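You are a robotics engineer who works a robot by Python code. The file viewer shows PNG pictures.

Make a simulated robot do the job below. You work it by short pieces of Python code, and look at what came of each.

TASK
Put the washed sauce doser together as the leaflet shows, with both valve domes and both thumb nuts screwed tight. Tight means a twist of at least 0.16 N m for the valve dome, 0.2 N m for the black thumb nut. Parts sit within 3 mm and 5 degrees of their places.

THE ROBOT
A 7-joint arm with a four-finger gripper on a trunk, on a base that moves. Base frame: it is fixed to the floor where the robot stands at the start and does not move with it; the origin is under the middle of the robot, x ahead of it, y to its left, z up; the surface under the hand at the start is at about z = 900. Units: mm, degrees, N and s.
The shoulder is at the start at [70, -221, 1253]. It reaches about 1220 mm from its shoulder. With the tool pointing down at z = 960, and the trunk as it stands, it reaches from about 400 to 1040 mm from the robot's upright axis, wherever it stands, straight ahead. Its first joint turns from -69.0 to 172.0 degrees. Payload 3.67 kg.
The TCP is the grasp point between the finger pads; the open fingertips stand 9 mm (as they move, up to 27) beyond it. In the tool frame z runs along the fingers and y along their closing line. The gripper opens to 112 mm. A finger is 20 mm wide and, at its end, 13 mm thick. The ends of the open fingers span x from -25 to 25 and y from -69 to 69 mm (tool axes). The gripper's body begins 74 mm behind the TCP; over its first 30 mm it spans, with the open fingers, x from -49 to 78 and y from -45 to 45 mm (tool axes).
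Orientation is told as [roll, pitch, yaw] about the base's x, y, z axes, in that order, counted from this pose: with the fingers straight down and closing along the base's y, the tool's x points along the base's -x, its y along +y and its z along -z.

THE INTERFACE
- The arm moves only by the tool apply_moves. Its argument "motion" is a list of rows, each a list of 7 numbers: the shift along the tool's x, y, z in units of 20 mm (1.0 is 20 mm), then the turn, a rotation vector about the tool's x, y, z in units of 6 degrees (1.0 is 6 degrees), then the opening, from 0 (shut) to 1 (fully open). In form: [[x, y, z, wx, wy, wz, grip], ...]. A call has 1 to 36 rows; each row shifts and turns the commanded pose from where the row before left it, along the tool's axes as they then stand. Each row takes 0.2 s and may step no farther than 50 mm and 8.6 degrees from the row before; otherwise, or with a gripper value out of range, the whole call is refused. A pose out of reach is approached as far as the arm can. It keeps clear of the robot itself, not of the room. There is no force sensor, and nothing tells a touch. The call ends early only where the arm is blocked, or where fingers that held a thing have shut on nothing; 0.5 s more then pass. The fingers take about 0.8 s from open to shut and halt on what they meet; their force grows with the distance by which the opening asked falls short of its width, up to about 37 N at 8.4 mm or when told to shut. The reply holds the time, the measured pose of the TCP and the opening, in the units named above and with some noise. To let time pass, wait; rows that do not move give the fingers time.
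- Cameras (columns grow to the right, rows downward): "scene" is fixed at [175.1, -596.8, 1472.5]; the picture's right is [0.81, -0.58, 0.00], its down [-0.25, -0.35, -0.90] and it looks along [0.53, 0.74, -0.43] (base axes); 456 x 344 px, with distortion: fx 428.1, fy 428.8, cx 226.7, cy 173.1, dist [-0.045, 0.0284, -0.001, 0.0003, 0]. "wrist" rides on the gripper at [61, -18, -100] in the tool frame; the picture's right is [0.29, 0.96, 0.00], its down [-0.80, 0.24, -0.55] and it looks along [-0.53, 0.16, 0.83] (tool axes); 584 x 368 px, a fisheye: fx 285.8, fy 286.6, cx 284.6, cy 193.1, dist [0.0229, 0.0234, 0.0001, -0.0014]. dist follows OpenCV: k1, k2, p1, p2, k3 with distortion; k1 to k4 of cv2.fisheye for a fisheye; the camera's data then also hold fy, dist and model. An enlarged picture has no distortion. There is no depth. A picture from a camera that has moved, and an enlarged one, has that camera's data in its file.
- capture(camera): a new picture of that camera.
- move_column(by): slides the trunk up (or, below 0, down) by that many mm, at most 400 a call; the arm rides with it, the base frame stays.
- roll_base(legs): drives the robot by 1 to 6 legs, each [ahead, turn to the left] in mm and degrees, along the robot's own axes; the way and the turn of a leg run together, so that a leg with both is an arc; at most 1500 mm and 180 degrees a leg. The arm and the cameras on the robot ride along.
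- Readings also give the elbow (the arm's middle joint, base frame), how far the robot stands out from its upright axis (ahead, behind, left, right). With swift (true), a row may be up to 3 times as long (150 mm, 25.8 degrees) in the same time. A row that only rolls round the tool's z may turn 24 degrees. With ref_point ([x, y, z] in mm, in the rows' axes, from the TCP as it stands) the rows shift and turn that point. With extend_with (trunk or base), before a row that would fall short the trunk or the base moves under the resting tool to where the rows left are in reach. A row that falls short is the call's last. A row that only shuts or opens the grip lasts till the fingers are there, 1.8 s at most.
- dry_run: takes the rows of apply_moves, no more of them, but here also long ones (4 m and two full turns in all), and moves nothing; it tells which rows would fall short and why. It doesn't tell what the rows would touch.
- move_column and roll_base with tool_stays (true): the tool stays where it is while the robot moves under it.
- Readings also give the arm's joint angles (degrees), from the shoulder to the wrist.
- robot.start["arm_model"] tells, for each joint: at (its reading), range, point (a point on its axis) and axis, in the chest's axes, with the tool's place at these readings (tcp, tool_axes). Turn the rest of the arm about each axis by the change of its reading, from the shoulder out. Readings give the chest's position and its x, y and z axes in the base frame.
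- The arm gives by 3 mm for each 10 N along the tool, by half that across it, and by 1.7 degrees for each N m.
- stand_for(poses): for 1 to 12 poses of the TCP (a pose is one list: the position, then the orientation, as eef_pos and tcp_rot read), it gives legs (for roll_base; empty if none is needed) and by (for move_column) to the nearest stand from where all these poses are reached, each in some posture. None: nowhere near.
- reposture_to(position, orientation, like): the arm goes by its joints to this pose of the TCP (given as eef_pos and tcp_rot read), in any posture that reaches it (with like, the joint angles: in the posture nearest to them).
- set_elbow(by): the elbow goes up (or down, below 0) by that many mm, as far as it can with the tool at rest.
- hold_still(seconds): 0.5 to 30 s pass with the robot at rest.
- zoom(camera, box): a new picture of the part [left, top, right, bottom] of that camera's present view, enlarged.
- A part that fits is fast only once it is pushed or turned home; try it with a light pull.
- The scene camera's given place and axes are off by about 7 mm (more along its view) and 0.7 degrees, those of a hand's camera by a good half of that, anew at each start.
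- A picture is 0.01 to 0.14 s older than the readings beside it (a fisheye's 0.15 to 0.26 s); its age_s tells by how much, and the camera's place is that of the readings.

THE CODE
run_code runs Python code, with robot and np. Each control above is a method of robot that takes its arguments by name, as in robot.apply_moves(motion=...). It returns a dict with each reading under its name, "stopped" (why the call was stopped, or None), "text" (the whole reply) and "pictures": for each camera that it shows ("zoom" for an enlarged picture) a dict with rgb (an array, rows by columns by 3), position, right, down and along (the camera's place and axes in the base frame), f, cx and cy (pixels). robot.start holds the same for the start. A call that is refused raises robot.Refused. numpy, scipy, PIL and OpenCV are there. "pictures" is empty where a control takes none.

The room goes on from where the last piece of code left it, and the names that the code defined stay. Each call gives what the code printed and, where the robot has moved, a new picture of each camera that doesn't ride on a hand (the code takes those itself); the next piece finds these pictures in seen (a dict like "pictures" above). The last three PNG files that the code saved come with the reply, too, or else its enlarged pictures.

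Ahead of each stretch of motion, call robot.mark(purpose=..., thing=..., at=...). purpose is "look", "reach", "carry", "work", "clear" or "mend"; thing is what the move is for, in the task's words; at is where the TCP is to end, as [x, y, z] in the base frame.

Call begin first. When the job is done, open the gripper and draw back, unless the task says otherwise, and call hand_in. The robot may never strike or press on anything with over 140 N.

Request:
begin()

```text
The code runs in /workdir/runs/start0.
time: 0.0
eef_pos: [688.7, -253.0, 1253.9]
tcp_rot: [0.0, 0.0, 0.0]
grip_width: 111.8
joint angles: [160.2, 5.0, 0.6, 106.4, -6.0, -54.0, 2.4]
elbow: [280.6, -266.1, 1727.6]
trunk travel left (down, up): [-701.0, 139.0]
robot x, y, heading: [-3.8, -1.8, 0.1]
stands out: [744.0, 280.0, 300.0, 331.0]
chest position: [-0.5, -0.7, 1253.0]
chest axes: [[1.0, 0.0, -0.0002], [0.0, 1.0, 0.0003], [0.0002, -0.0003, 1.0]]
at 0 s; pictures: scene
```

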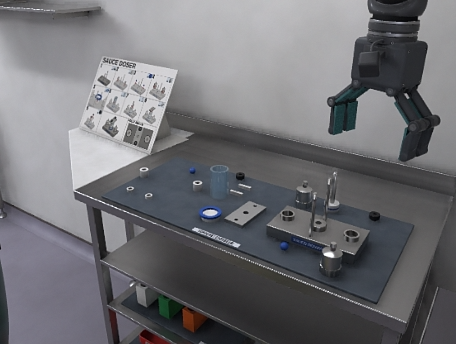

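```python
from PIL import Image
import cv2
def sv(p,name,scale=1):
    im=Image.fromarray(p['rgb'])
    if scale!=1: im=im.resize((int(im.width*scale),int(im.height*scale)),Image.LANCZOS)
    im.save(name)
print(robot.start.keys())
print(robot.start['arm_model'])
z=robot.zoom(camera='scene',box=[70,50,190,160]); print(z['text']); sv(z['pictures']['zoom'],'a.png'); print(z['pictures']['zoom']['rgb'].shape)
z=robot.zoom(camera='scene',box=[110,150,280,260]); sv(z['pictures']['zoom'],'b.png')
z=robot.zoom(camera='scene',box=[255,160,405,290]); sv(z['pictures']['zoom'],'c.png')
```

```text
dict_keys(['stopped', 'text', 'time', 'eef_pos', 'tcp_rot', 'grip_width', 'joint angles', 'elbow', 'trunk travel left (down, up)', 'robot x, y, heading', 'stands out', 'chest position', 'chest axes', 'pictures', 'arm_model'])
{'at': [160.23, 4.95, 0.61, 106.37, -6.02, -53.99, 2.45], 'range': [[-66.0, 170.0], [-23.0, 147.0], [-147.0, 147.0], [2.0, 144.0], [-164.0, 164.0], [-115.0, 115.0], [-172.0, 172.0]], 'point': [[69.8, -135.8, 0.1], [69.8, -221.1, 0.2], [122.4, -234.5, 146.4], [279.4, -265.4, 475.4], [425.0, -263.1, 414.5], [688.8, -251.9, 222.7], [688.9, -251.9, 167.7]], 'axis': [[0.0, -1.0, 0.0003], [0.9411, -0.0001, -0.3381], [0.3368, -0.086, 0.9376], [0.0192, 0.9962, 0.0845], [0.8082, 0.0343, -0.5878], [0.0426, -0.9991, 0.0003], [0.0002, -0.0003, -1.0]], 'slides': [False, False, False, False, False, False, False], 'tcp': [688.9, -251.9, 1.2], 'tool_axes': [[-1.0, 0.0001, -0.0002], [0.0001, 1.0, -0.0003], [0.0002, -0.0003, -1.0]]}
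3.13 times; it has an f, cx and cy of its own
(347, 456, 3)
at 0 s; pictures: a.png, b.png, c.png
```

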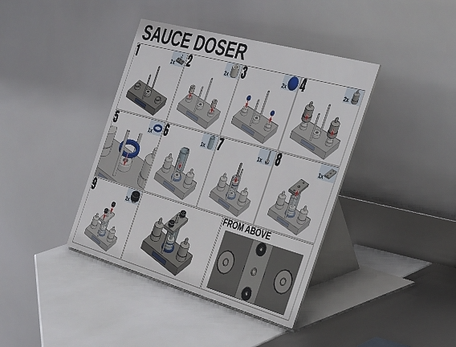

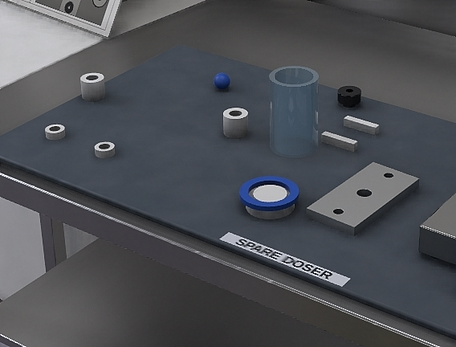

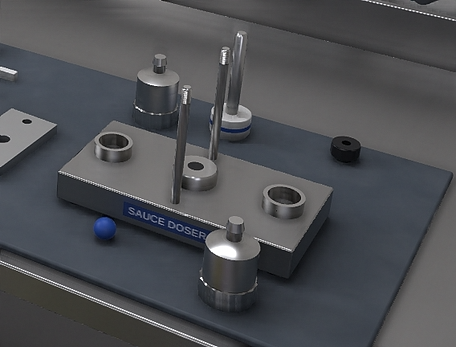

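```python
def Z(box,name,cam='scene',scale=2):
    z=robot.zoom(camera=cam,box=box); p=z['pictures']['zoom']; sv(p,name,scale); return p
Z([92,58,142,96],'a.png',scale=2.5);Z([130,64,180,102],'b.png',scale=2.5);Z([82,84,132,122],'c.png',scale=2.5)
```

```text
at 0 s; pictures: a.png, b.png, c.png
```

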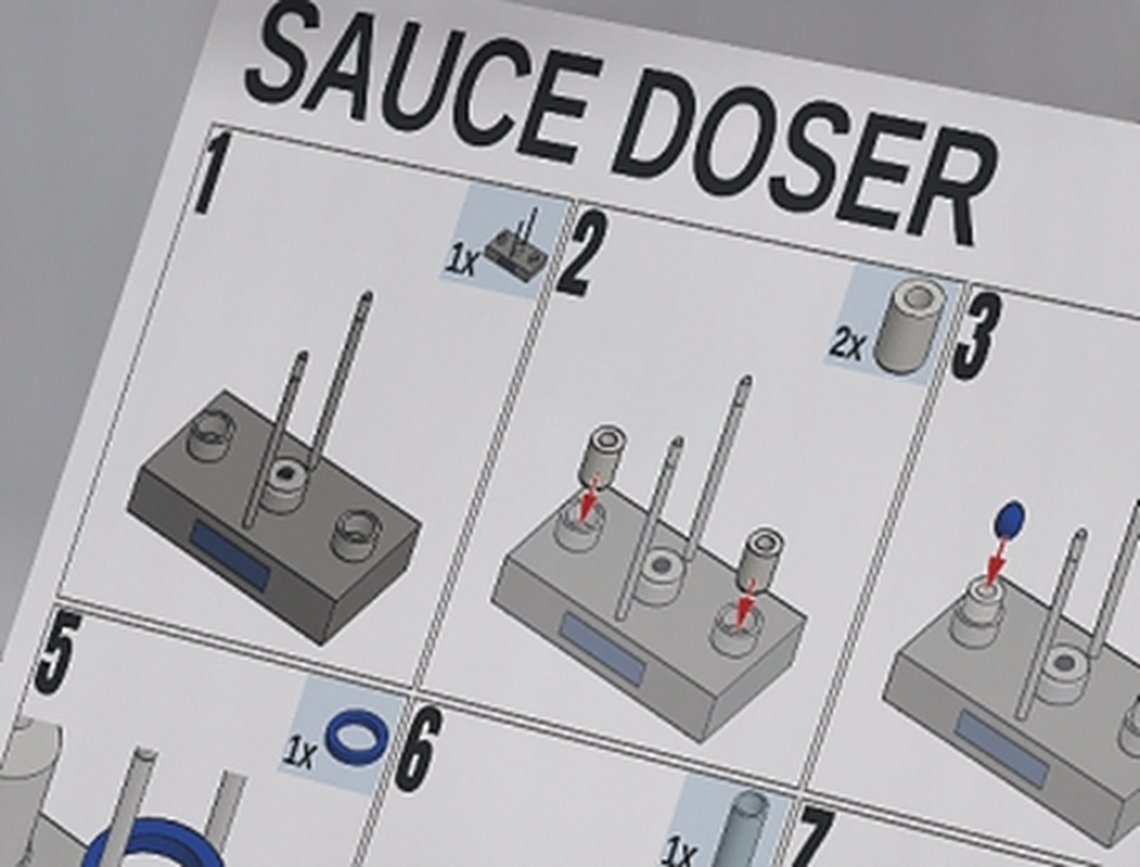

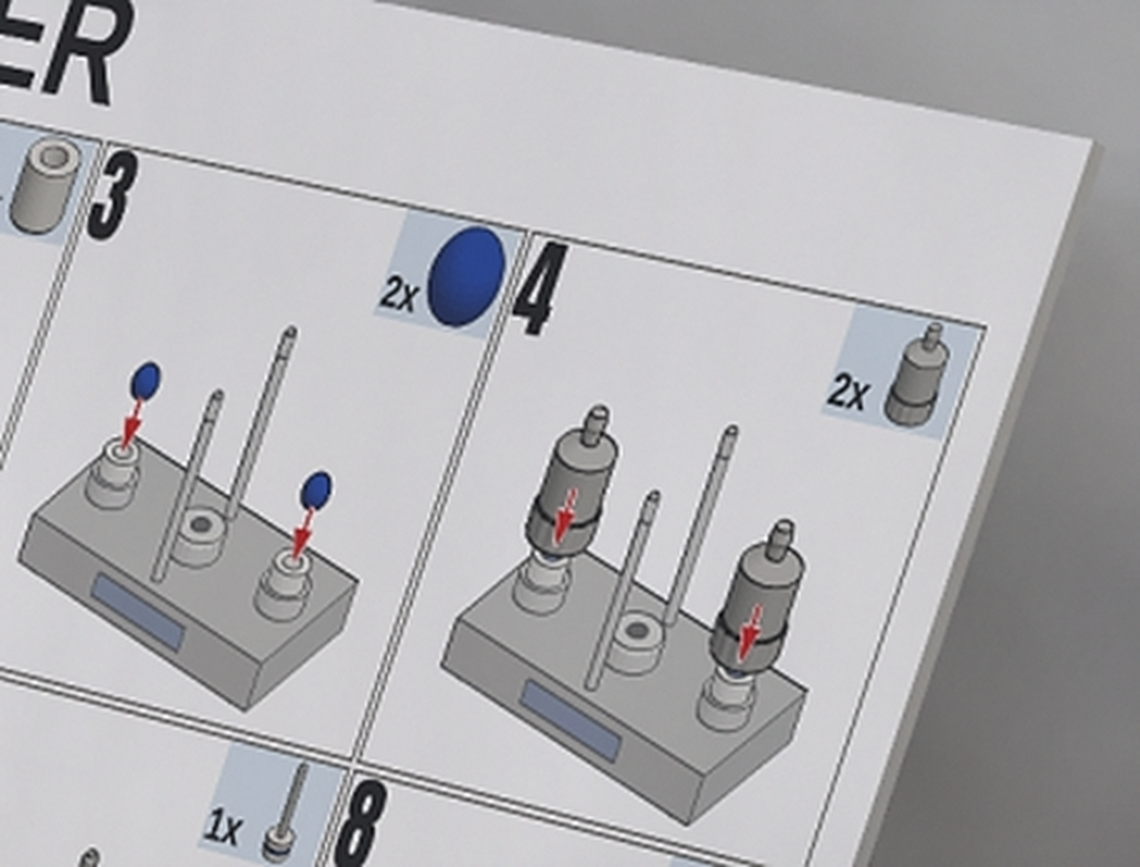

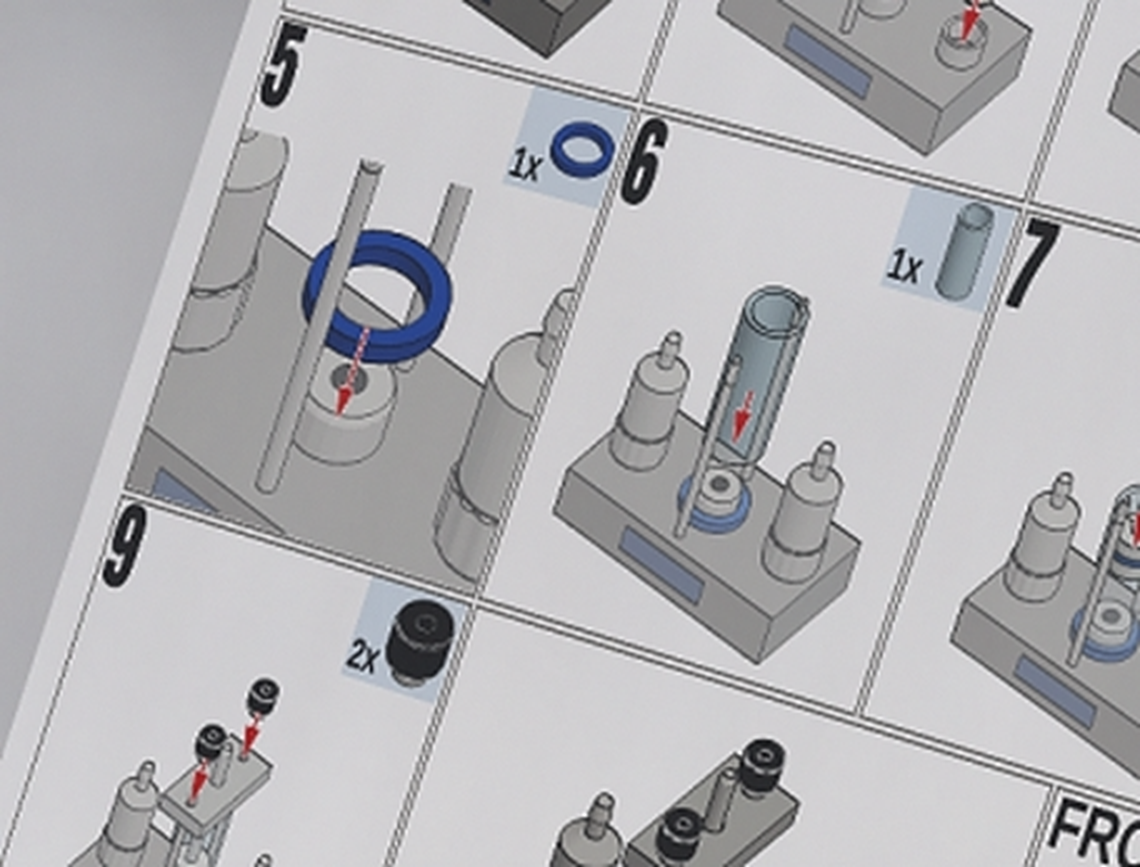

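```python
Z([118,90,168,128],'a.png',scale=2.5);Z([78,104,160,156],'b.png',scale=2.5)
w=robot.capture(camera='wrist'); p=w['pictures']['wrist']; sv(p,'c.png',2); print({k:v for k,v in p.items() if k!='rgb'})
```

```text
{'position': array([ 627.4, -271. , 1354.6]), 'right': array([-2.878e-01,  9.577e-01,  3.000e-04]), 'down': array([0.7973, 0.2395, 0.554 ]), 'along': array([ 0.5305,  0.1596, -0.8325]), 'f': 285.8, 'cx': 284.6, 'cy': 193.1, 'fy': 286.6, 'dist': array([ 0.0229,  0.0234,  0.0001, -0.0014]), 'model': 'fisheye', 'age_s': 0.2}
at 0 s; pictures: a.png, b.png, c.png
```

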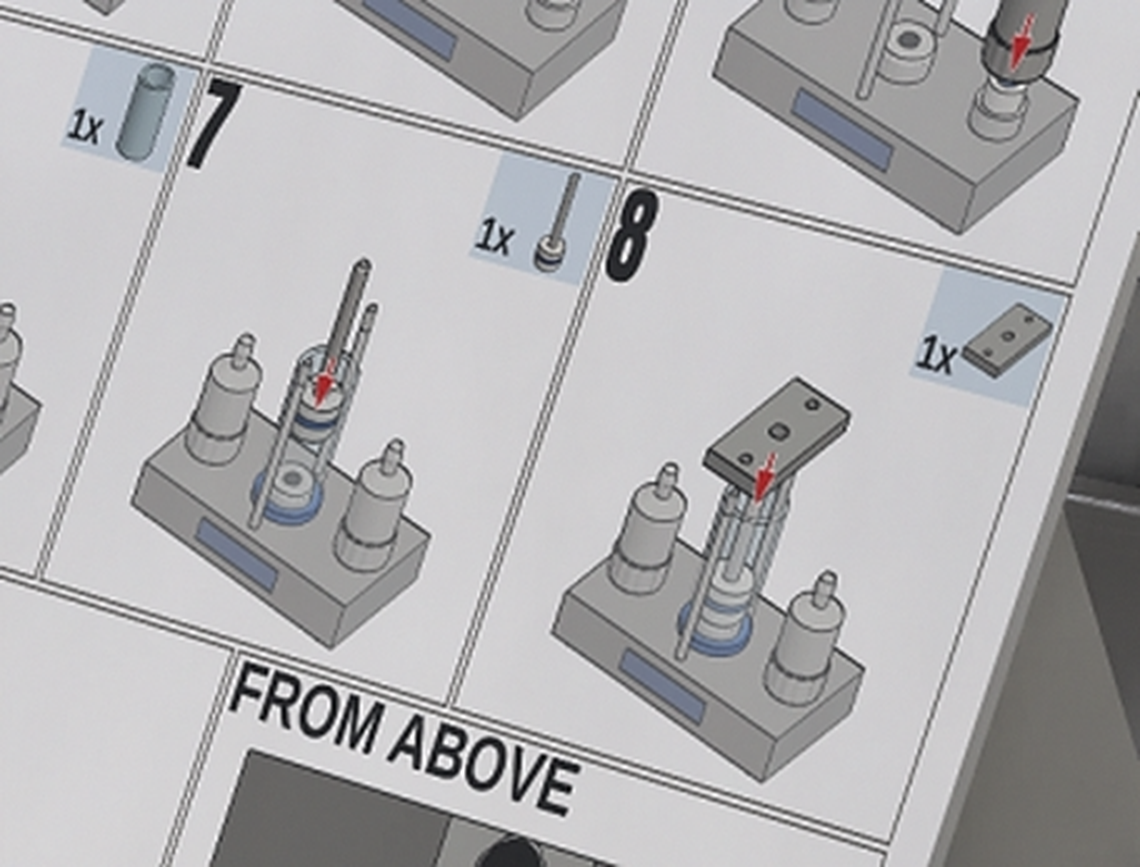

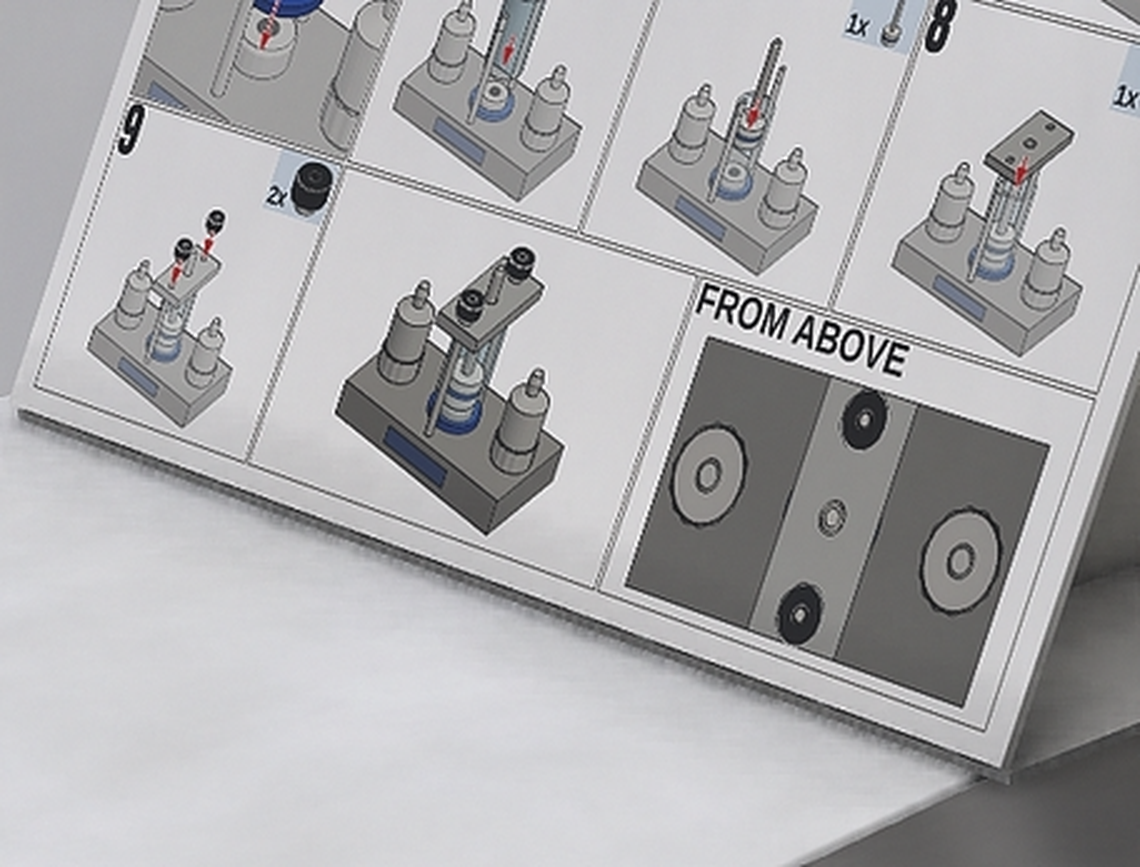

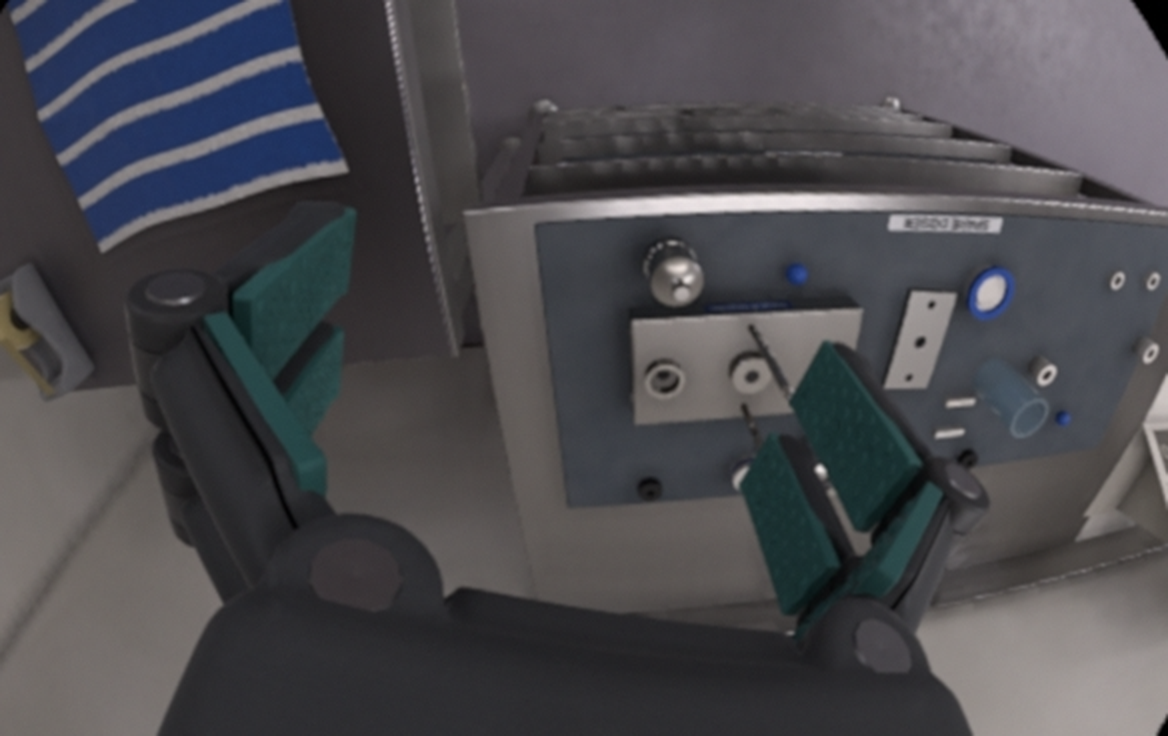

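```python
P={}
P['s1']=Z([115,155,175,205],'a.png',scale=2.5);P['s2']=Z([180,158,256,208],'b.png',scale=2.5);P['s3']=Z([192,188,272,240],'c.png',scale=2.5)
print({k:v for k,v in P['s1'].items() if k!='rgb'})
```

```text
{'position': array([ 175.1, -596.8, 1472.5]), 'right': array([ 0.8129, -0.5824,  0.    ]), 'down': array([-0.248 , -0.3462, -0.9048]), 'along': array([ 0.5269,  0.7355, -0.4259]), 'f': 2967.6, 'cx': 795.8, 'cy': 125.1, 'age_s': 0.107}
at 0 s; pictures: a.png, b.png, c.png
```

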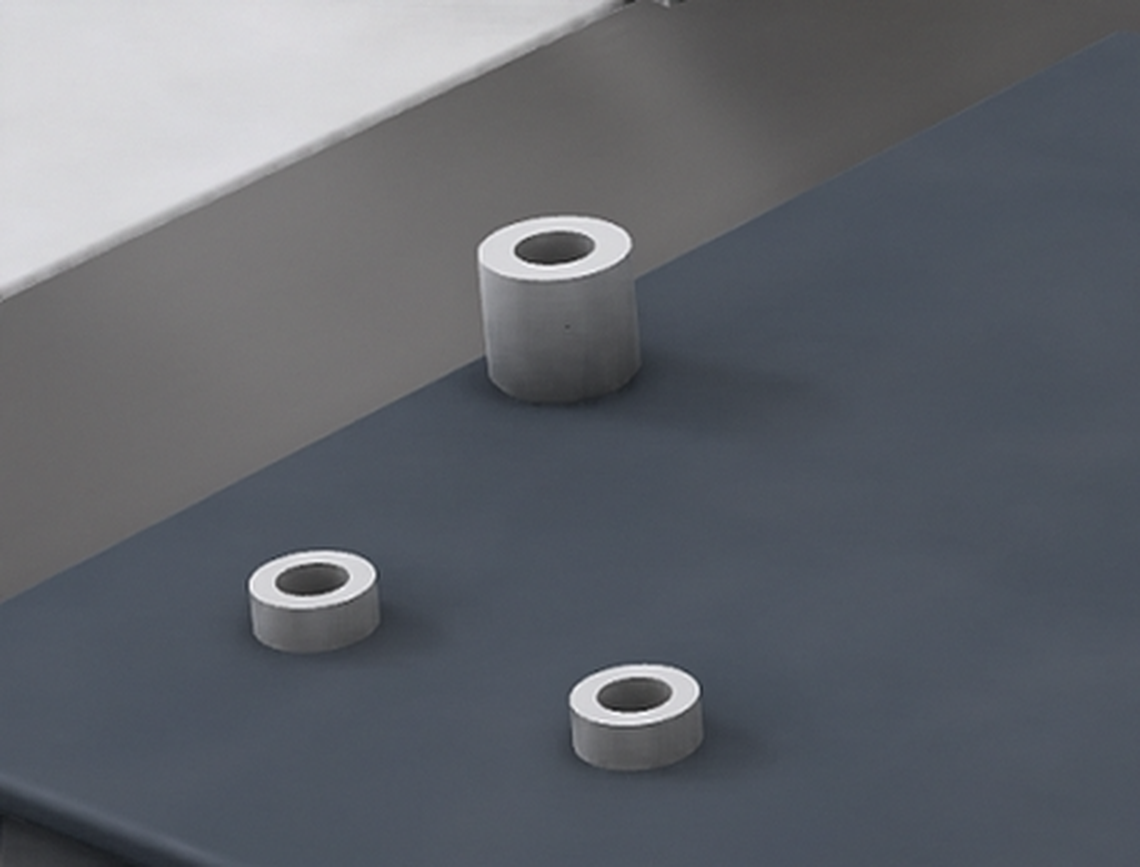

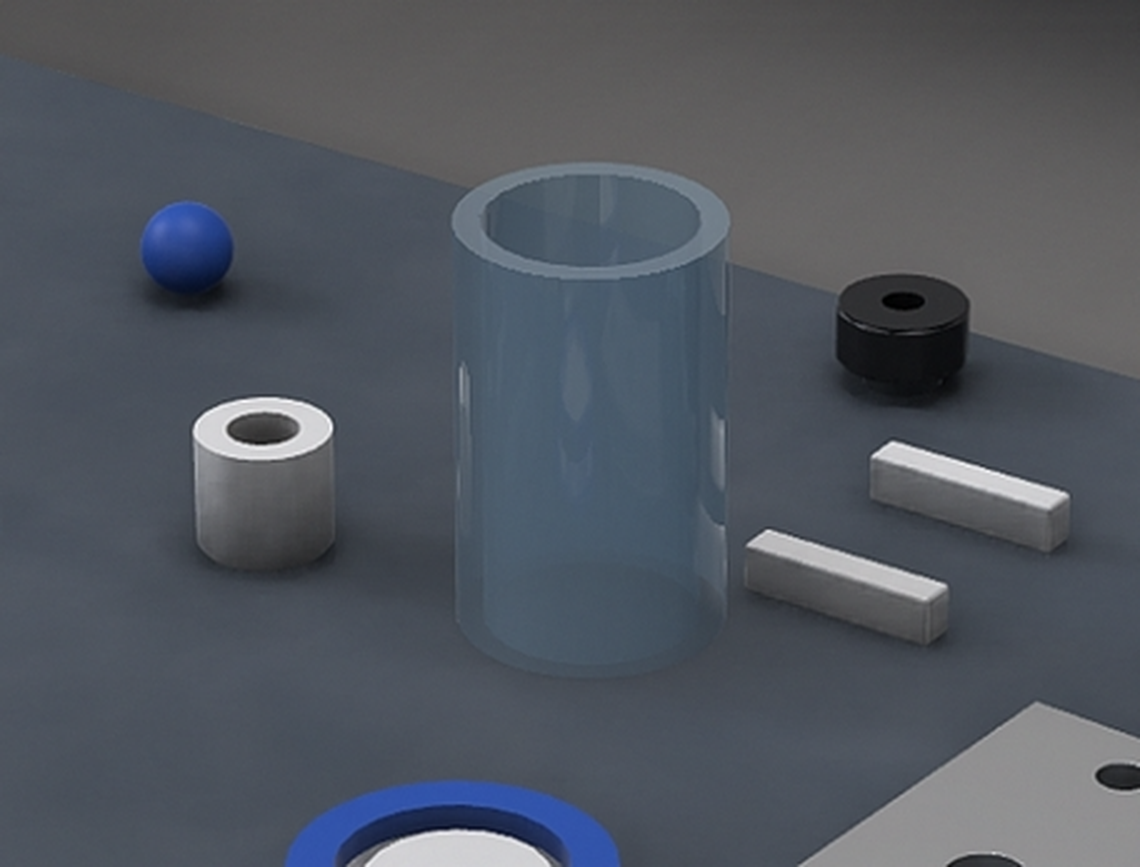

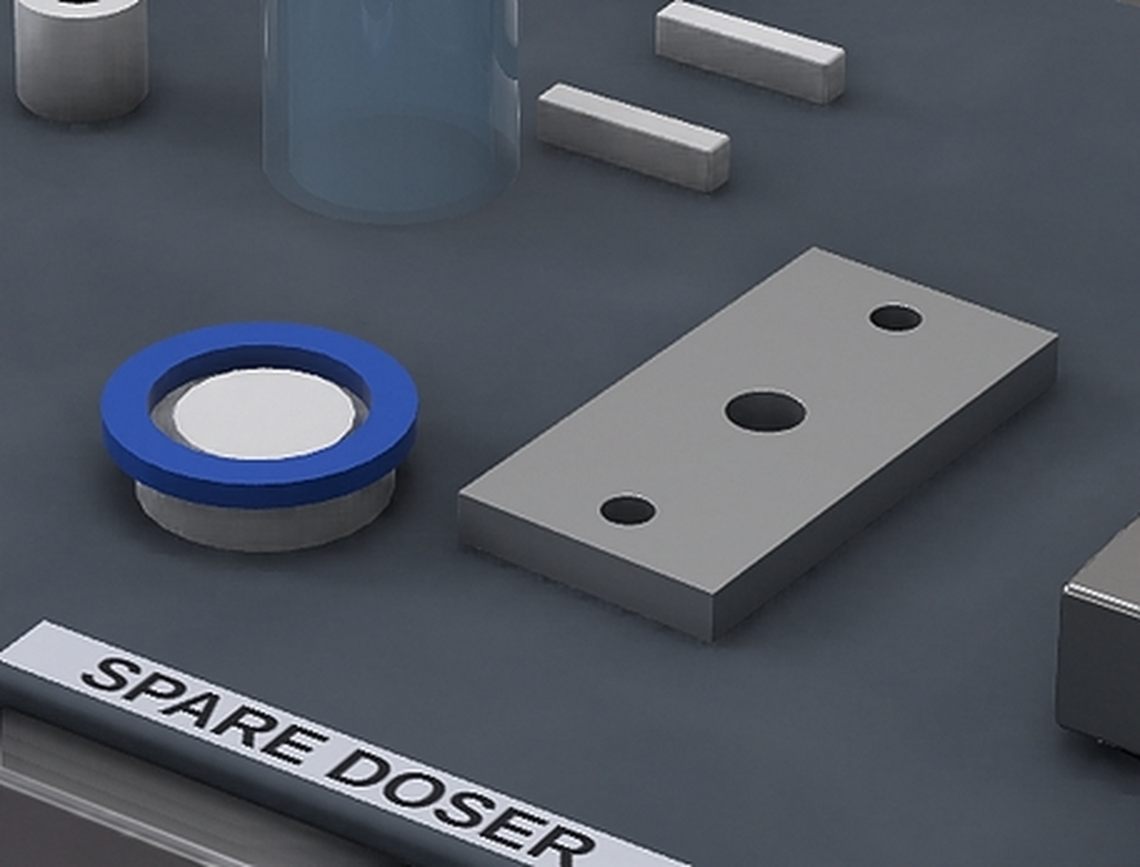

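```python
P['s4']=Z([282,166,352,222],'a.png',scale=2.5);P['s5']=Z([265,200,340,256],'b.png',scale=2.5);P['s6']=Z([310,206,390,280],'c.png',scale=2.5)
```

```text
at 0 s; pictures: a.png, b.png, c.png
```

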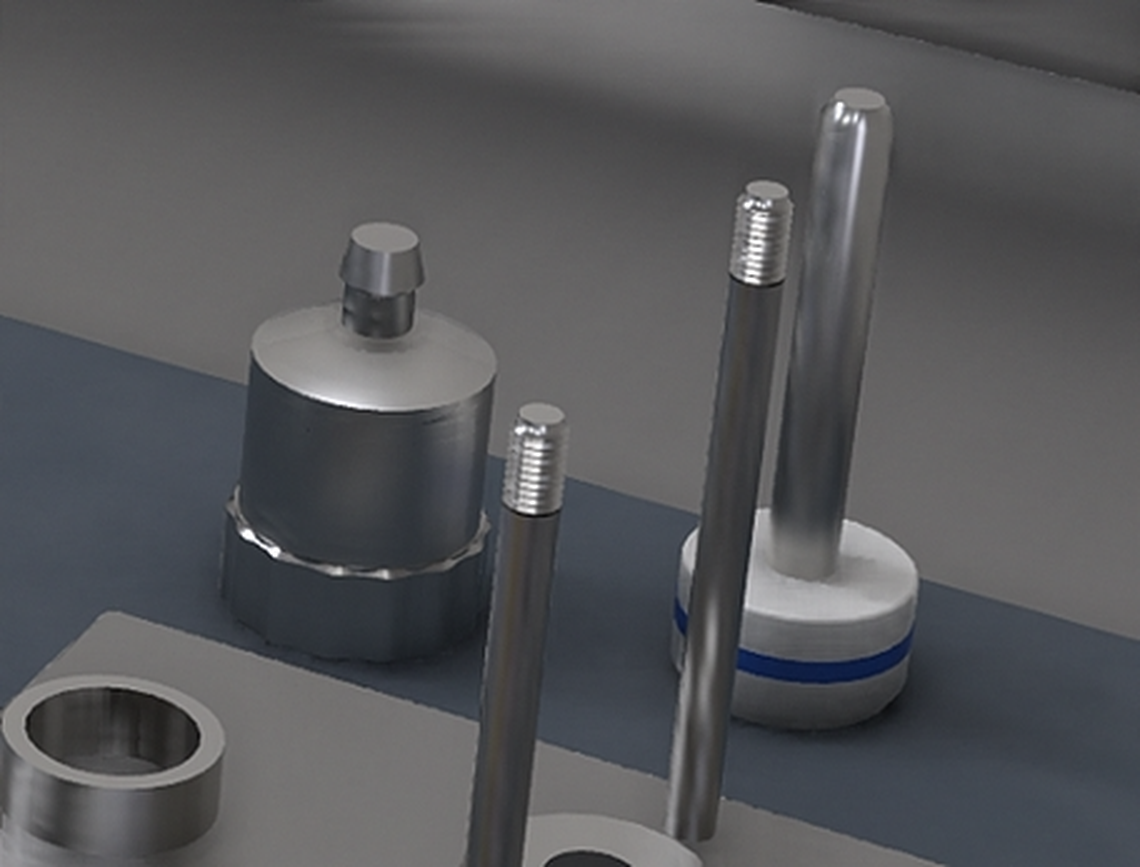

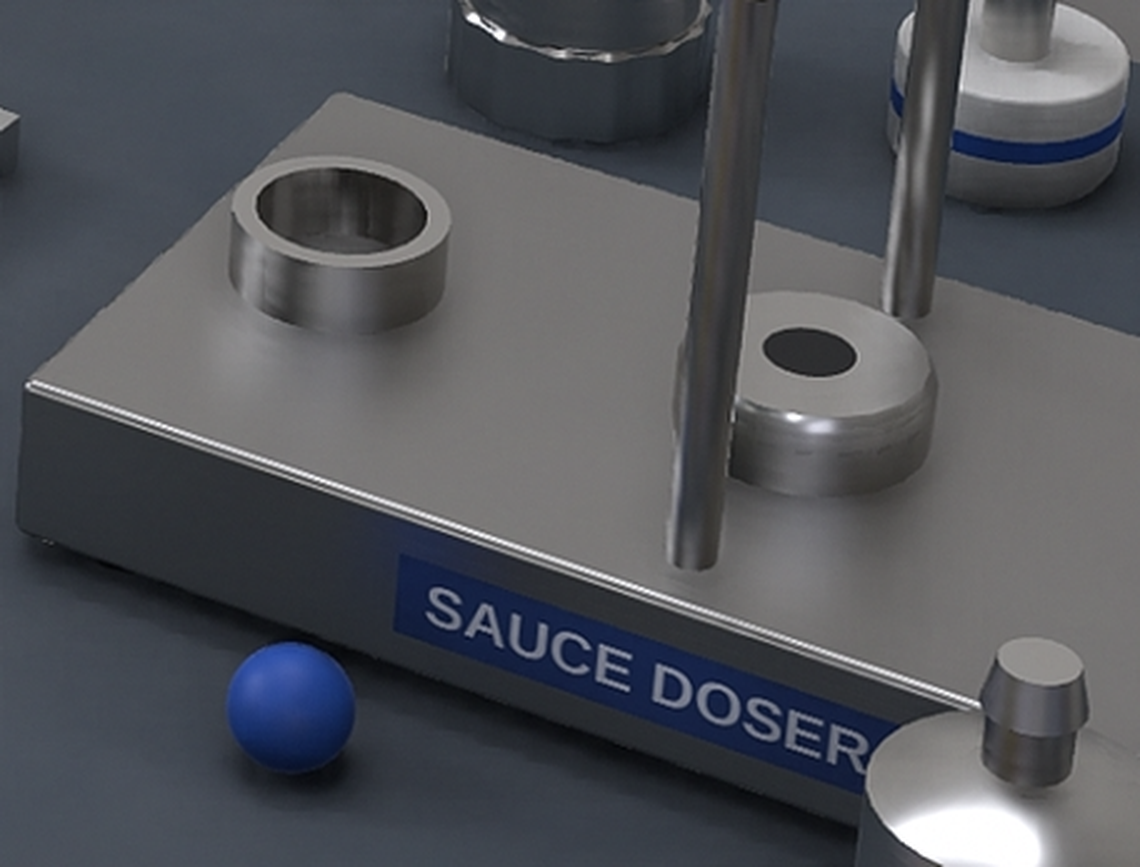

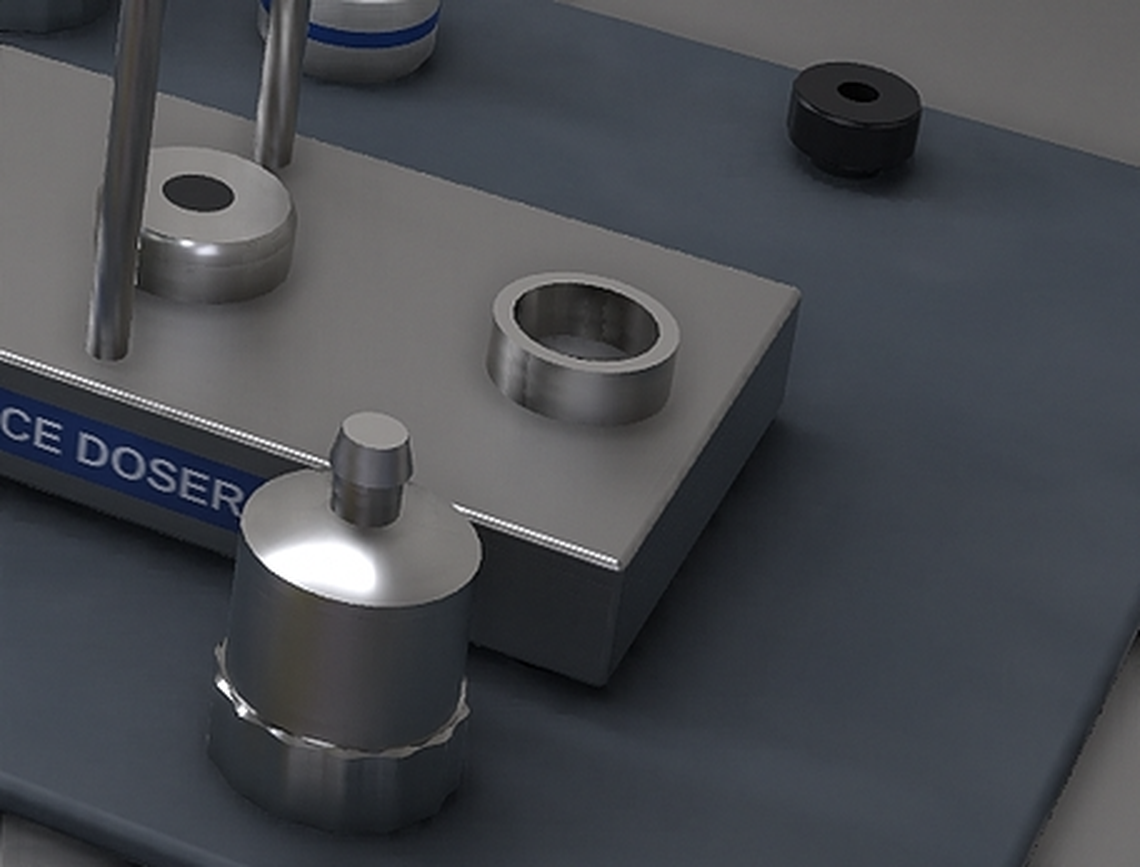

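```python
P['w1']=Z([305,110,440,220],'a.png','wrist',2);P['w2']=Z([430,120,560,240],'b.png','wrist',2);P['w3']=Z([500,120,584,230],'c.png','wrist',2)
for k in ['w1','w2','w3']: print({k:v for k,v in P[k].items() if k!='rgb'},P[k]['rgb'].shape)
```

```text
{'position': array([ 627.4, -271. , 1354.6]), 'right': array([-2.878e-01,  9.577e-01,  3.000e-04]), 'down': array([0.7973, 0.2395, 0.554 ]), 'along': array([ 0.5305,  0.1596, -0.8325]), 'f': 1073.2, 'cx': -76.9, 'cy': 412.4, 'age_s': 0.2} (584, 584, 3)
{'position': array([ 627.4, -271. , 1354.6]), 'right': array([-2.878e-01,  9.577e-01,  3.000e-04]), 'down': array([0.7973, 0.2395, 0.554 ]), 'along': array([ 0.5305,  0.1596, -0.8325]), 'f': 709.3, 'cx': -392.5, 'cy': 339.3, 'age_s': 0.2} (584, 584, 3)
{'position': array([ 627.4, -271. , 1354.6]), 'right': array([-2.878e-01,  9.577e-01,  3.000e-04]), 'down': array([0.7973, 0.2395, 0.554 ]), 'along': array([ 0.5305,  0.1596, -0.8325]), 'f': 836.8, 'cx': -764.4, 'cy': 374.8, 'age_s': 0.2} (584, 584, 3)
at 0 s; pictures: a.png, b.png, c.png
```

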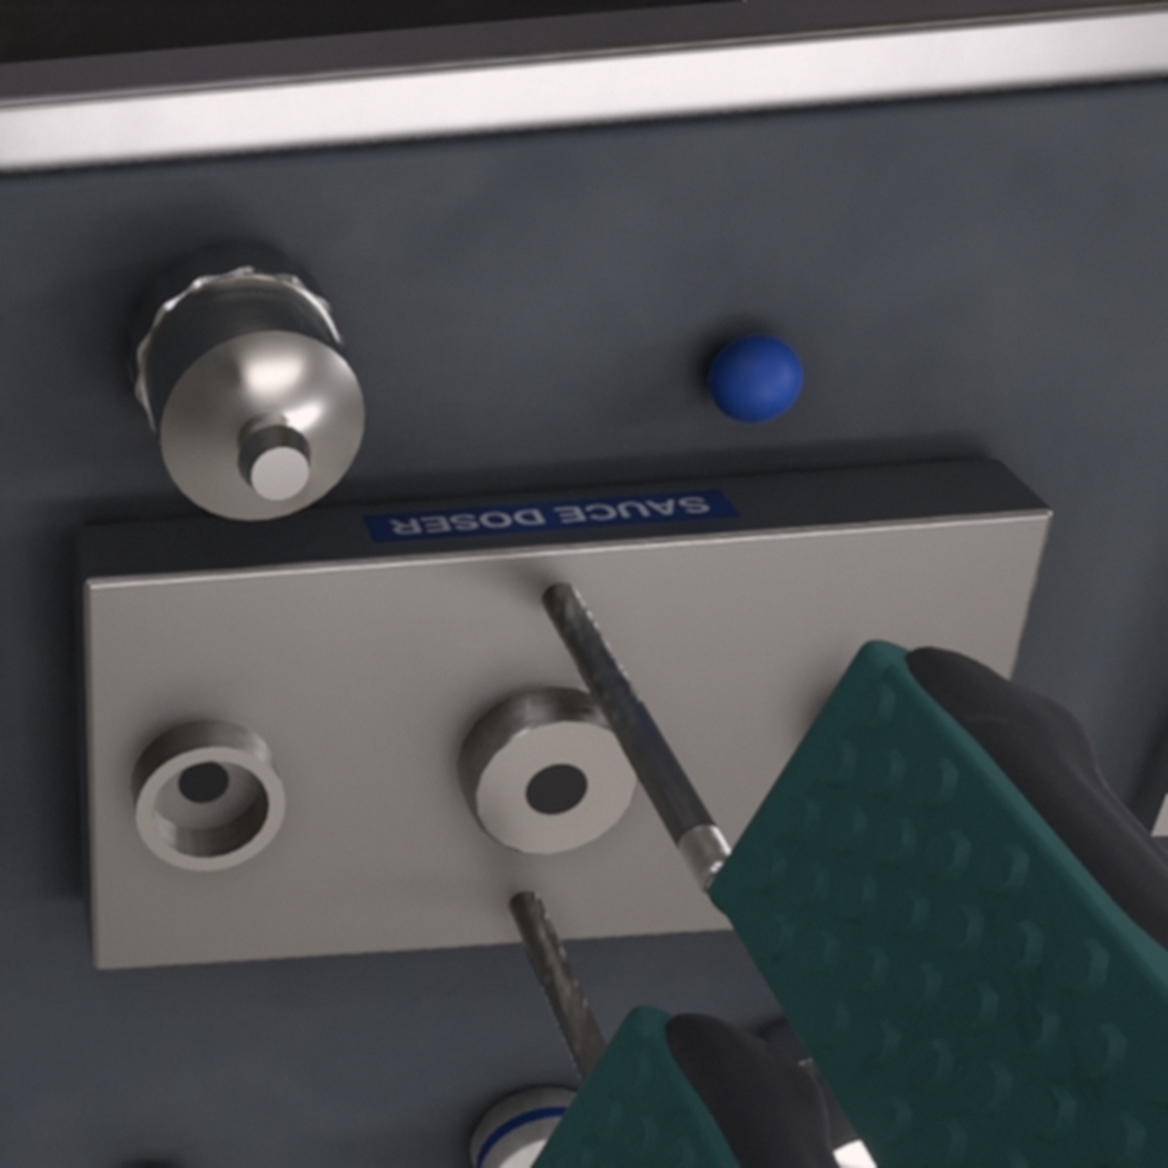

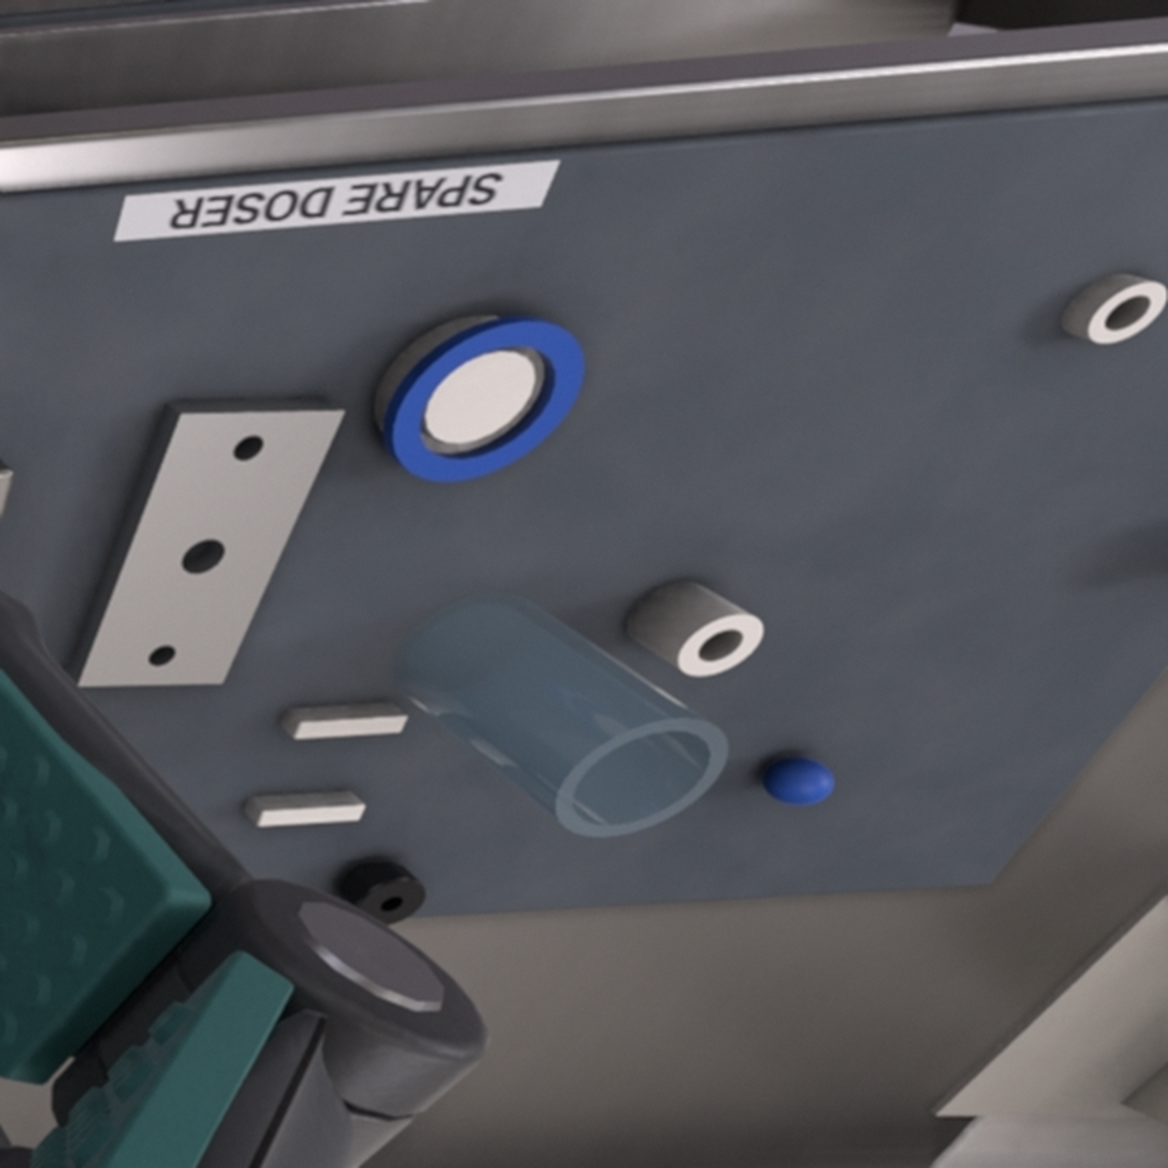

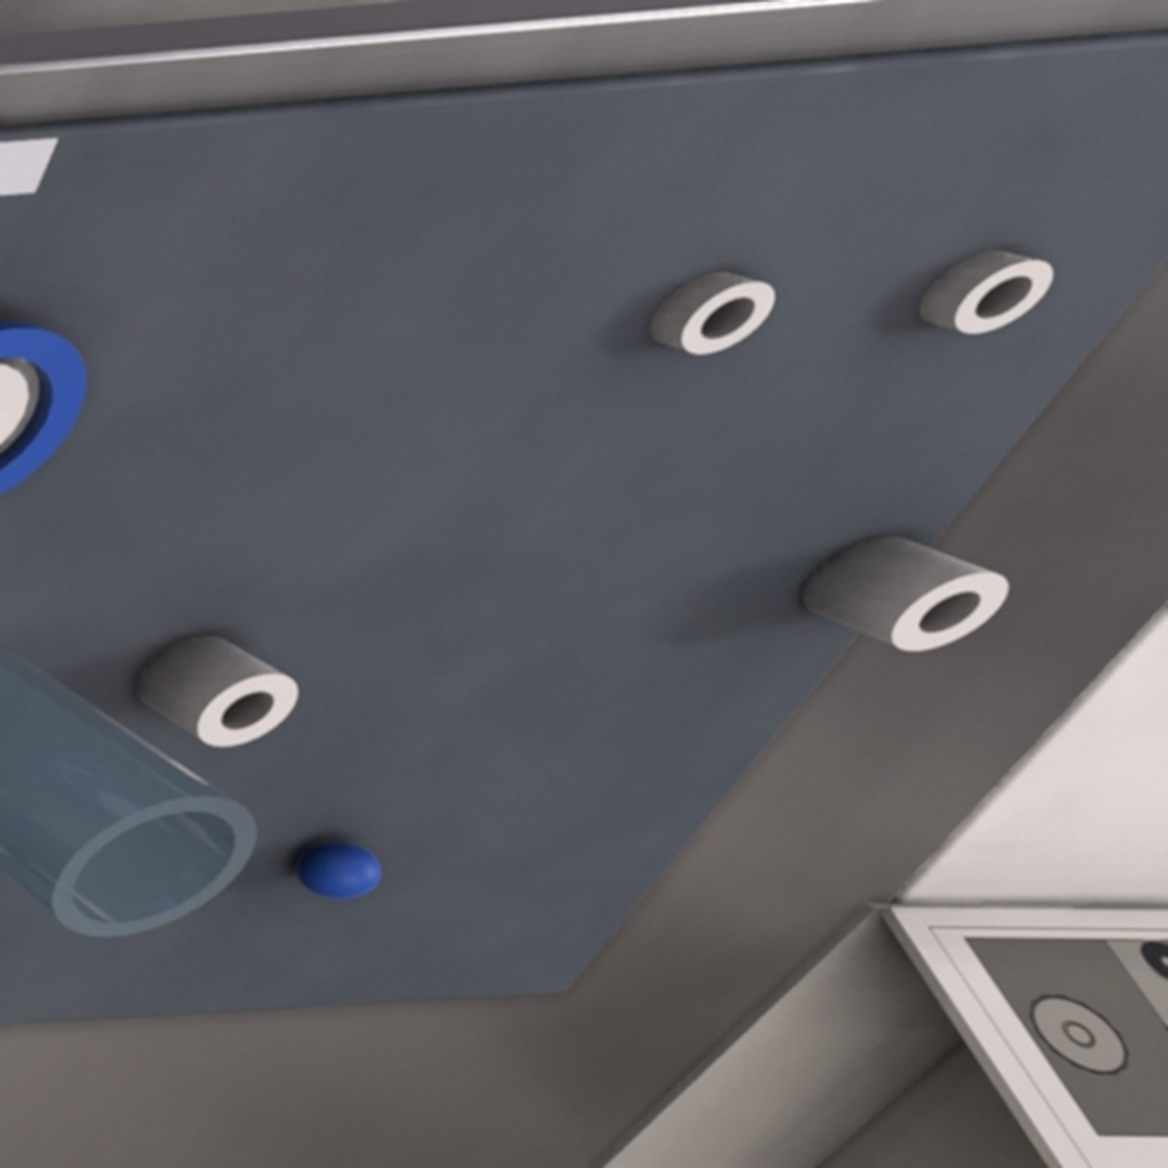

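```python
from scipy.spatial.transform import Rotation as Rot
from scipy.optimize import least_squares
np.set_printoptions(precision=2,suppress=True,linewidth=160)
def nrm(p,U,V,s):
    u=(U+.5)/s-.5; v=(V+.5)/s-.5
    return np.array([(u-p['cx'])/p['f'],(v-p['cy'])/p['f'],1.])
def Rc(p):
    M=np.stack([p['right'],p['down'],p['along']],1); u,_,vt=np.linalg.svd(M); return u@vt
def tri(rays):
    A=np.zeros((3,3));b=np.zeros(3)
    for o,d in rays:
        d=d/np.linalg.norm(d);M=np.eye(3)-np.outer(d,d);A+=M;b+=M@o
    x=np.linalg.solve(A,b)
    return x,[np.linalg.norm(np.cross(x-o,d/np.linalg.norm(d))) for o,d in rays]
O={'s1':dict(seatA=(555,247),ring1=(313,579),ring2=(635,694)),
's2':dict(ballA=(187,247),seatB=(263,428),tube=(591,220),nutA=(903,301)),
's3':dict(gasket=(259,402),plC=(765,411),plN=(628,509),plF=(895,318),pc1=(459,493),pc2=(713,595),pc3=(1058,336),pc4=(814,247)),
's4':dict(domeA=(385,238),rodF=(767,190),rodN=(541,414),piston=(859,99)),
's5':dict(sockL=(341,211),boss=(810,352),ballB=(291,707),domeB=(1039,661),bc1=(27,381)),
's6':dict(sockR=(586,322),nutB=(857,92),bc2=(621,567),bc3=(800,290)),
'w1':dict(domeB=(280,473),ballB=(755,378),sockR=(210,808),boss=(556,789),bc2=(87,582),bc1=(1052,513),bc3=(97,968)),
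'w2':dict(plN=(248,448),plC=(203,556),plF=(161,656),pc2=(181,413),pc1=(345,410),pc4=(222,684),pc3=(79,686),gasket=(488,401),seatB=(720,645),tube=(642,777),ballA=(799,781),nutA=(392,902)),
'w3':dict(ring2=(728,317),ring1=(1003,297),seatA=(950,611))}
names=sorted({n for o in O.values() for n in o})
for n in names:
    rays=[(P[k]['position'],Rc(P[k])@nrm(P[k],*o[n],2.5 if k[0]=='s' else 2)) for k,o in O.items() if n in o]
    if len(rays)>1: x,e=tri(rays); print(n,x,np.array(e))
```

```text
ballA [770.84 407.09 928.95] [4.89 4.89]
ballB [736.36 -34.94 924.59] [2.5 2.5]
bc1 [739.58  28.84 945.95] [3. 3.]
bc2 [ 814.22 -160.48  943.69] [0.64 0.64]
bc3 [ 909.4  -124.1   946.96] [0.35 0.35]
boss [823.84 -48.91 961.21] [1.61 1.61]
domeB [ 763.92 -143.56  983.21] [1.53 1.53]
gasket [678.62 172.07 930.94] [4.07 4.07]
nutA [860.16 288.01 939.33] [4.14 4.14]
pc1 [695.13 135.18 925.34] [3.7 3.7]
pc2 [711.2   84.46 925.32] [3.41 3.41]
pc3 [811.35 114.4  928.34] [2.74 2.74]
pc4 [795.83 164.68 928.21] [3.37 3.37]
plC [753.26 124.38 927.2 ] [3.51 3.51]
plF [791.92 136.   927.87] [3.42 3.42]
plN [715.18 113.37 925.99] [3.67 3.67]
ring1 [573.   415.51 923.89] [5.29 5.29]
ring2 [597.88 350.75 923.85] [5.02 5.02]
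seatA [644.68 473.48 941.19] [5.51 5.51]
seatB [727.92 309.05 940.94] [4.78 4.78]
sockR [ 851.69 -119.34  959.03] [0.64 0.64]
tube [761.12 250.37 996.44] [4.45 4.45]
at 0 s; pictures: none, as the robot has not moved
```

```python
src = r'''
import numpy as np, cv2
from PIL import Image, ImageDraw
from scipy.spatial.transform import Rotation as Rot
from scipy.optimize import least_squares
from scipy.ndimage import map_coordinates, gaussian_filter
R0=np.diag([-1.,1,-1])
def Rtool(rpy): return Rot.from_euler('xyz',rpy,degrees=True).as_matrix()@R0
def campose(p,cal):
    R=Rc(p); o=np.array(p['position'],float)
    c=cal[:6] if p['cam']=='scene' else cal[6:12]
    o2,R2=o+R@c[:3],R@Rot.from_rotvec(np.radians(c[3:])).as_matrix()
    return o2,R2
def proj(p,X,cal=None):
    o,R=campose(p,CAL if cal is None else cal)
    q=(np.atleast_2d(X)-o)@R
    return np.stack([q[:,0]/q[:,2]*p['f']+p['cx'],q[:,1]/q[:,2]*p['f']+p['cy']],1)
def ray(p,u,v,cal=None):
    o,R=campose(p,CAL if cal is None else cal)
    d=R@np.array([(u-p['cx'])/p['f'],(v-p['cy'])/p['f'],1.]); return o,d/np.linalg.norm(d)
def nat(U,V,s): return (U+.5)/s-.5,(V+.5)/s-.5
def onz(p,U,V,z,s=1):
    o,d=ray(p,*nat(U,V,s)); return o+d*(z-o[2])/d[2]
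'''
exec(src)
for k in P: P[k]['cam']='scene' if k[0]=='s' else 'wrist'; P[k]['stand']='S' if k[0]=='s' else 0
CAL=np.zeros(12)
OBS={}
for k,o in O.items():
    for n,uv in o.items(): OBS[(k,n)]=nat(*uv,2.5 if k[0]=='s' else 2)
SAMEZ=[['seatA','seatB'],['ballA','ballB'],['ring1','ring2'],['plC','plN','plF','pc1','pc2','pc3','pc4'],['bc1','bc2','bc3'],['sockL','sockR'],['nutA','nutB'],['domeA','domeB']]
X={}
def BA(verbose=True):
    global CAL
    names=sorted({n for _,n in OBS})
    cnt={n:len({P[k]['stand'] for k,m in OBS if m==n}) for n in names}
    names=[n for n in names if cnt[n]>1 or any(n in g and any(cnt.get(m,0)>1 for m in g) for g in SAMEZ)]
    stands=sorted({P[k]['stand'] for k,_ in OBS if P[k]['cam']=='wrist'})
    x0=[CAL,np.zeros(6*len(stands))]
    for n in names:
        if n in X: x0.append(X[n]);continue
        rs=[ray(P[k],*uv) for (k,m),uv in OBS.items() if m==n]
        x0.append(tri(rs)[0] if cnt[n]>1 else rs[0][0]+rs[0][1]*(950-rs[0][0][2])/rs[0][1][2])
    x0=np.concatenate(x0); off=12+6*len(stands)
    obs=[(k,n,uv) for (k,n),uv in OBS.items() if n in names]
    ks=sorted({k for k,_,_ in obs})
    pre={}
    for k in ks:
        p=P[k]; oo=[(n,uv) for kk,n,uv in obs if kk==k]
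        d=np.array([[(u-p['cx'])/p['f'],(v-p['cy'])/p['f'],1.] for _,(u,v) in oo]); d/=np.linalg.norm(d,axis=1)[:,None]
        e1=np.cross([0,1,0],d);e1/=np.linalg.norm(e1,axis=1)[:,None];e2=np.cross(d,e1)
        pre[k]=([names.index(n) for n,_ in oo],e1,e2)
    def res(x,rep=False):
        cal=x[:12];st=x[12:off].reshape(-1,6);XX=x[off:].reshape(-1,3)
        r=[cal/np.array([5,5,8,.5,.5,.5,3,3,4,.3,.3,.3]),(st/np.array([.25,.25,.25,.05,.05,.05])).ravel()]
        for k in ks:
            p=P[k];o,R=campose(p,cal)
            if p['cam']=='wrist':
                s=st[stands.index(p['stand'])];o=o+s[:3];R=Rot.from_rotvec(np.radians(s[3:])).as_matrix()@R
            idx,e1,e2=pre[k];q=(XX[idx]-o)@R
            e=np.stack([(q*e1).sum(1),(q*e2).sum(1)],1)
            sig=(0.2+0*q[:,0]) if p['cam']=='scene' else 0.08+0.0005*np.linalg.norm(q,axis=1)
            r.append((e/sig[:,None]).ravel())
            if rep:
                for i,ee,sg in zip(idx,e,sig):
                    if np.linalg.norm(ee)>2*sg: print('  big',k,names[i],ee)
        for g in SAMEZ:
            z=np.array([XX[names.index(n),2] for n in g if n in names])
            if len(z)>1: r.append((z-z.mean())/.1)
        return np.concatenate(r)
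    s=least_squares(res,x0,loss='soft_l1',f_scale=2,x_scale='jac'); CAL=s.x[:12]
    sd=np.sqrt(np.diag(np.linalg.inv(s.jac.T@s.jac)))
    res(s.x,True); print('cal',CAL,'\nsd',sd[:12],'cost',s.cost,len(s.fun)-len(s.x))
    for i,n in enumerate(names):
        X[n]=s.x[off+3*i:off+3+3*i]
        if verbose is True or (verbose and n in verbose): print(n,X[n],sd[off+3*i:off+3+3*i])
    return dict(zip(stands,s.x[12:off].reshape(-1,6)))
BA()
```

```text
cal [ 3.33  4.31  0.15 -0.3  -0.09 -0.45  1.29  0.53 -2.23 -0.24 -0.36  0.05] 
sd [3.82 3.64 7.28 0.17 0.25 0.17 2.84 2.86 3.81 0.25 0.2  0.24] cost 6.575078169563631 41
ballA [781.79 428.69 909.33] [ 6.28 12.36  7.85]
ballB [744.23 -28.97 909.33] [4.89 5.53 7.85]
bc1 [748.2   37.66 929.9 ] [4.98 6.39 7.57]
bc2 [ 823.95 -158.    929.89] [5.57 4.21 7.57]
bc3 [ 925.39 -118.48  929.89] [6.92 4.79 7.57]
boss [836.67 -40.47 943.85] [5.86 5.49 7.43]
domeA [923.6   93.51 969.97] [7.18 7.44 7.04]
domeB [ 772.08 -140.29  969.97] [4.95 4.25 7.03]
gasket [685.02 182.8  915.29] [4.79 8.37 7.77]
nutA [876.8  311.48 917.46] [ 7.15 10.85  7.9 ]
nutB [1016.96  -64.83  917.46] [8.52 5.78 7.9 ]
pc1 [702.18 145.5  909.26] [4.82 7.86 7.84]
pc2 [718.72  93.81 909.26] [4.86 7.13 7.84]
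pc3 [823.92 127.96 909.25] [6.03 7.75 7.84]
pc4 [807.66 179.56 909.25] [5.94 8.48 7.84]
plC [763.15 136.95 909.27] [5.37 7.8  7.84]
plF [803.41 149.86 909.25] [5.83 8.04 7.84]
plN [723.2  124.18 909.27] [4.96 7.57 7.84]
ring1 [576.9  429.95 907.66] [ 5.   12.06  7.89]
ring2 [602.44 364.43 907.67] [ 4.88 11.03  7.89]
seatA [650.79 492.16 923.81] [ 5.44 13.16  7.72]
seatB [736.33 325.27 923.8 ] [ 5.58 10.56  7.72]
sockL [807.53  32.24 942.92] [5.63 6.44 7.44]
sockR [ 864.71 -113.95  942.92] [6.11 4.71 7.44]
tube [770.6  266.12 980.6 ] [5.65 9.66 7.  ]
at 0 s; pictures: none, as the robot has not moved
```

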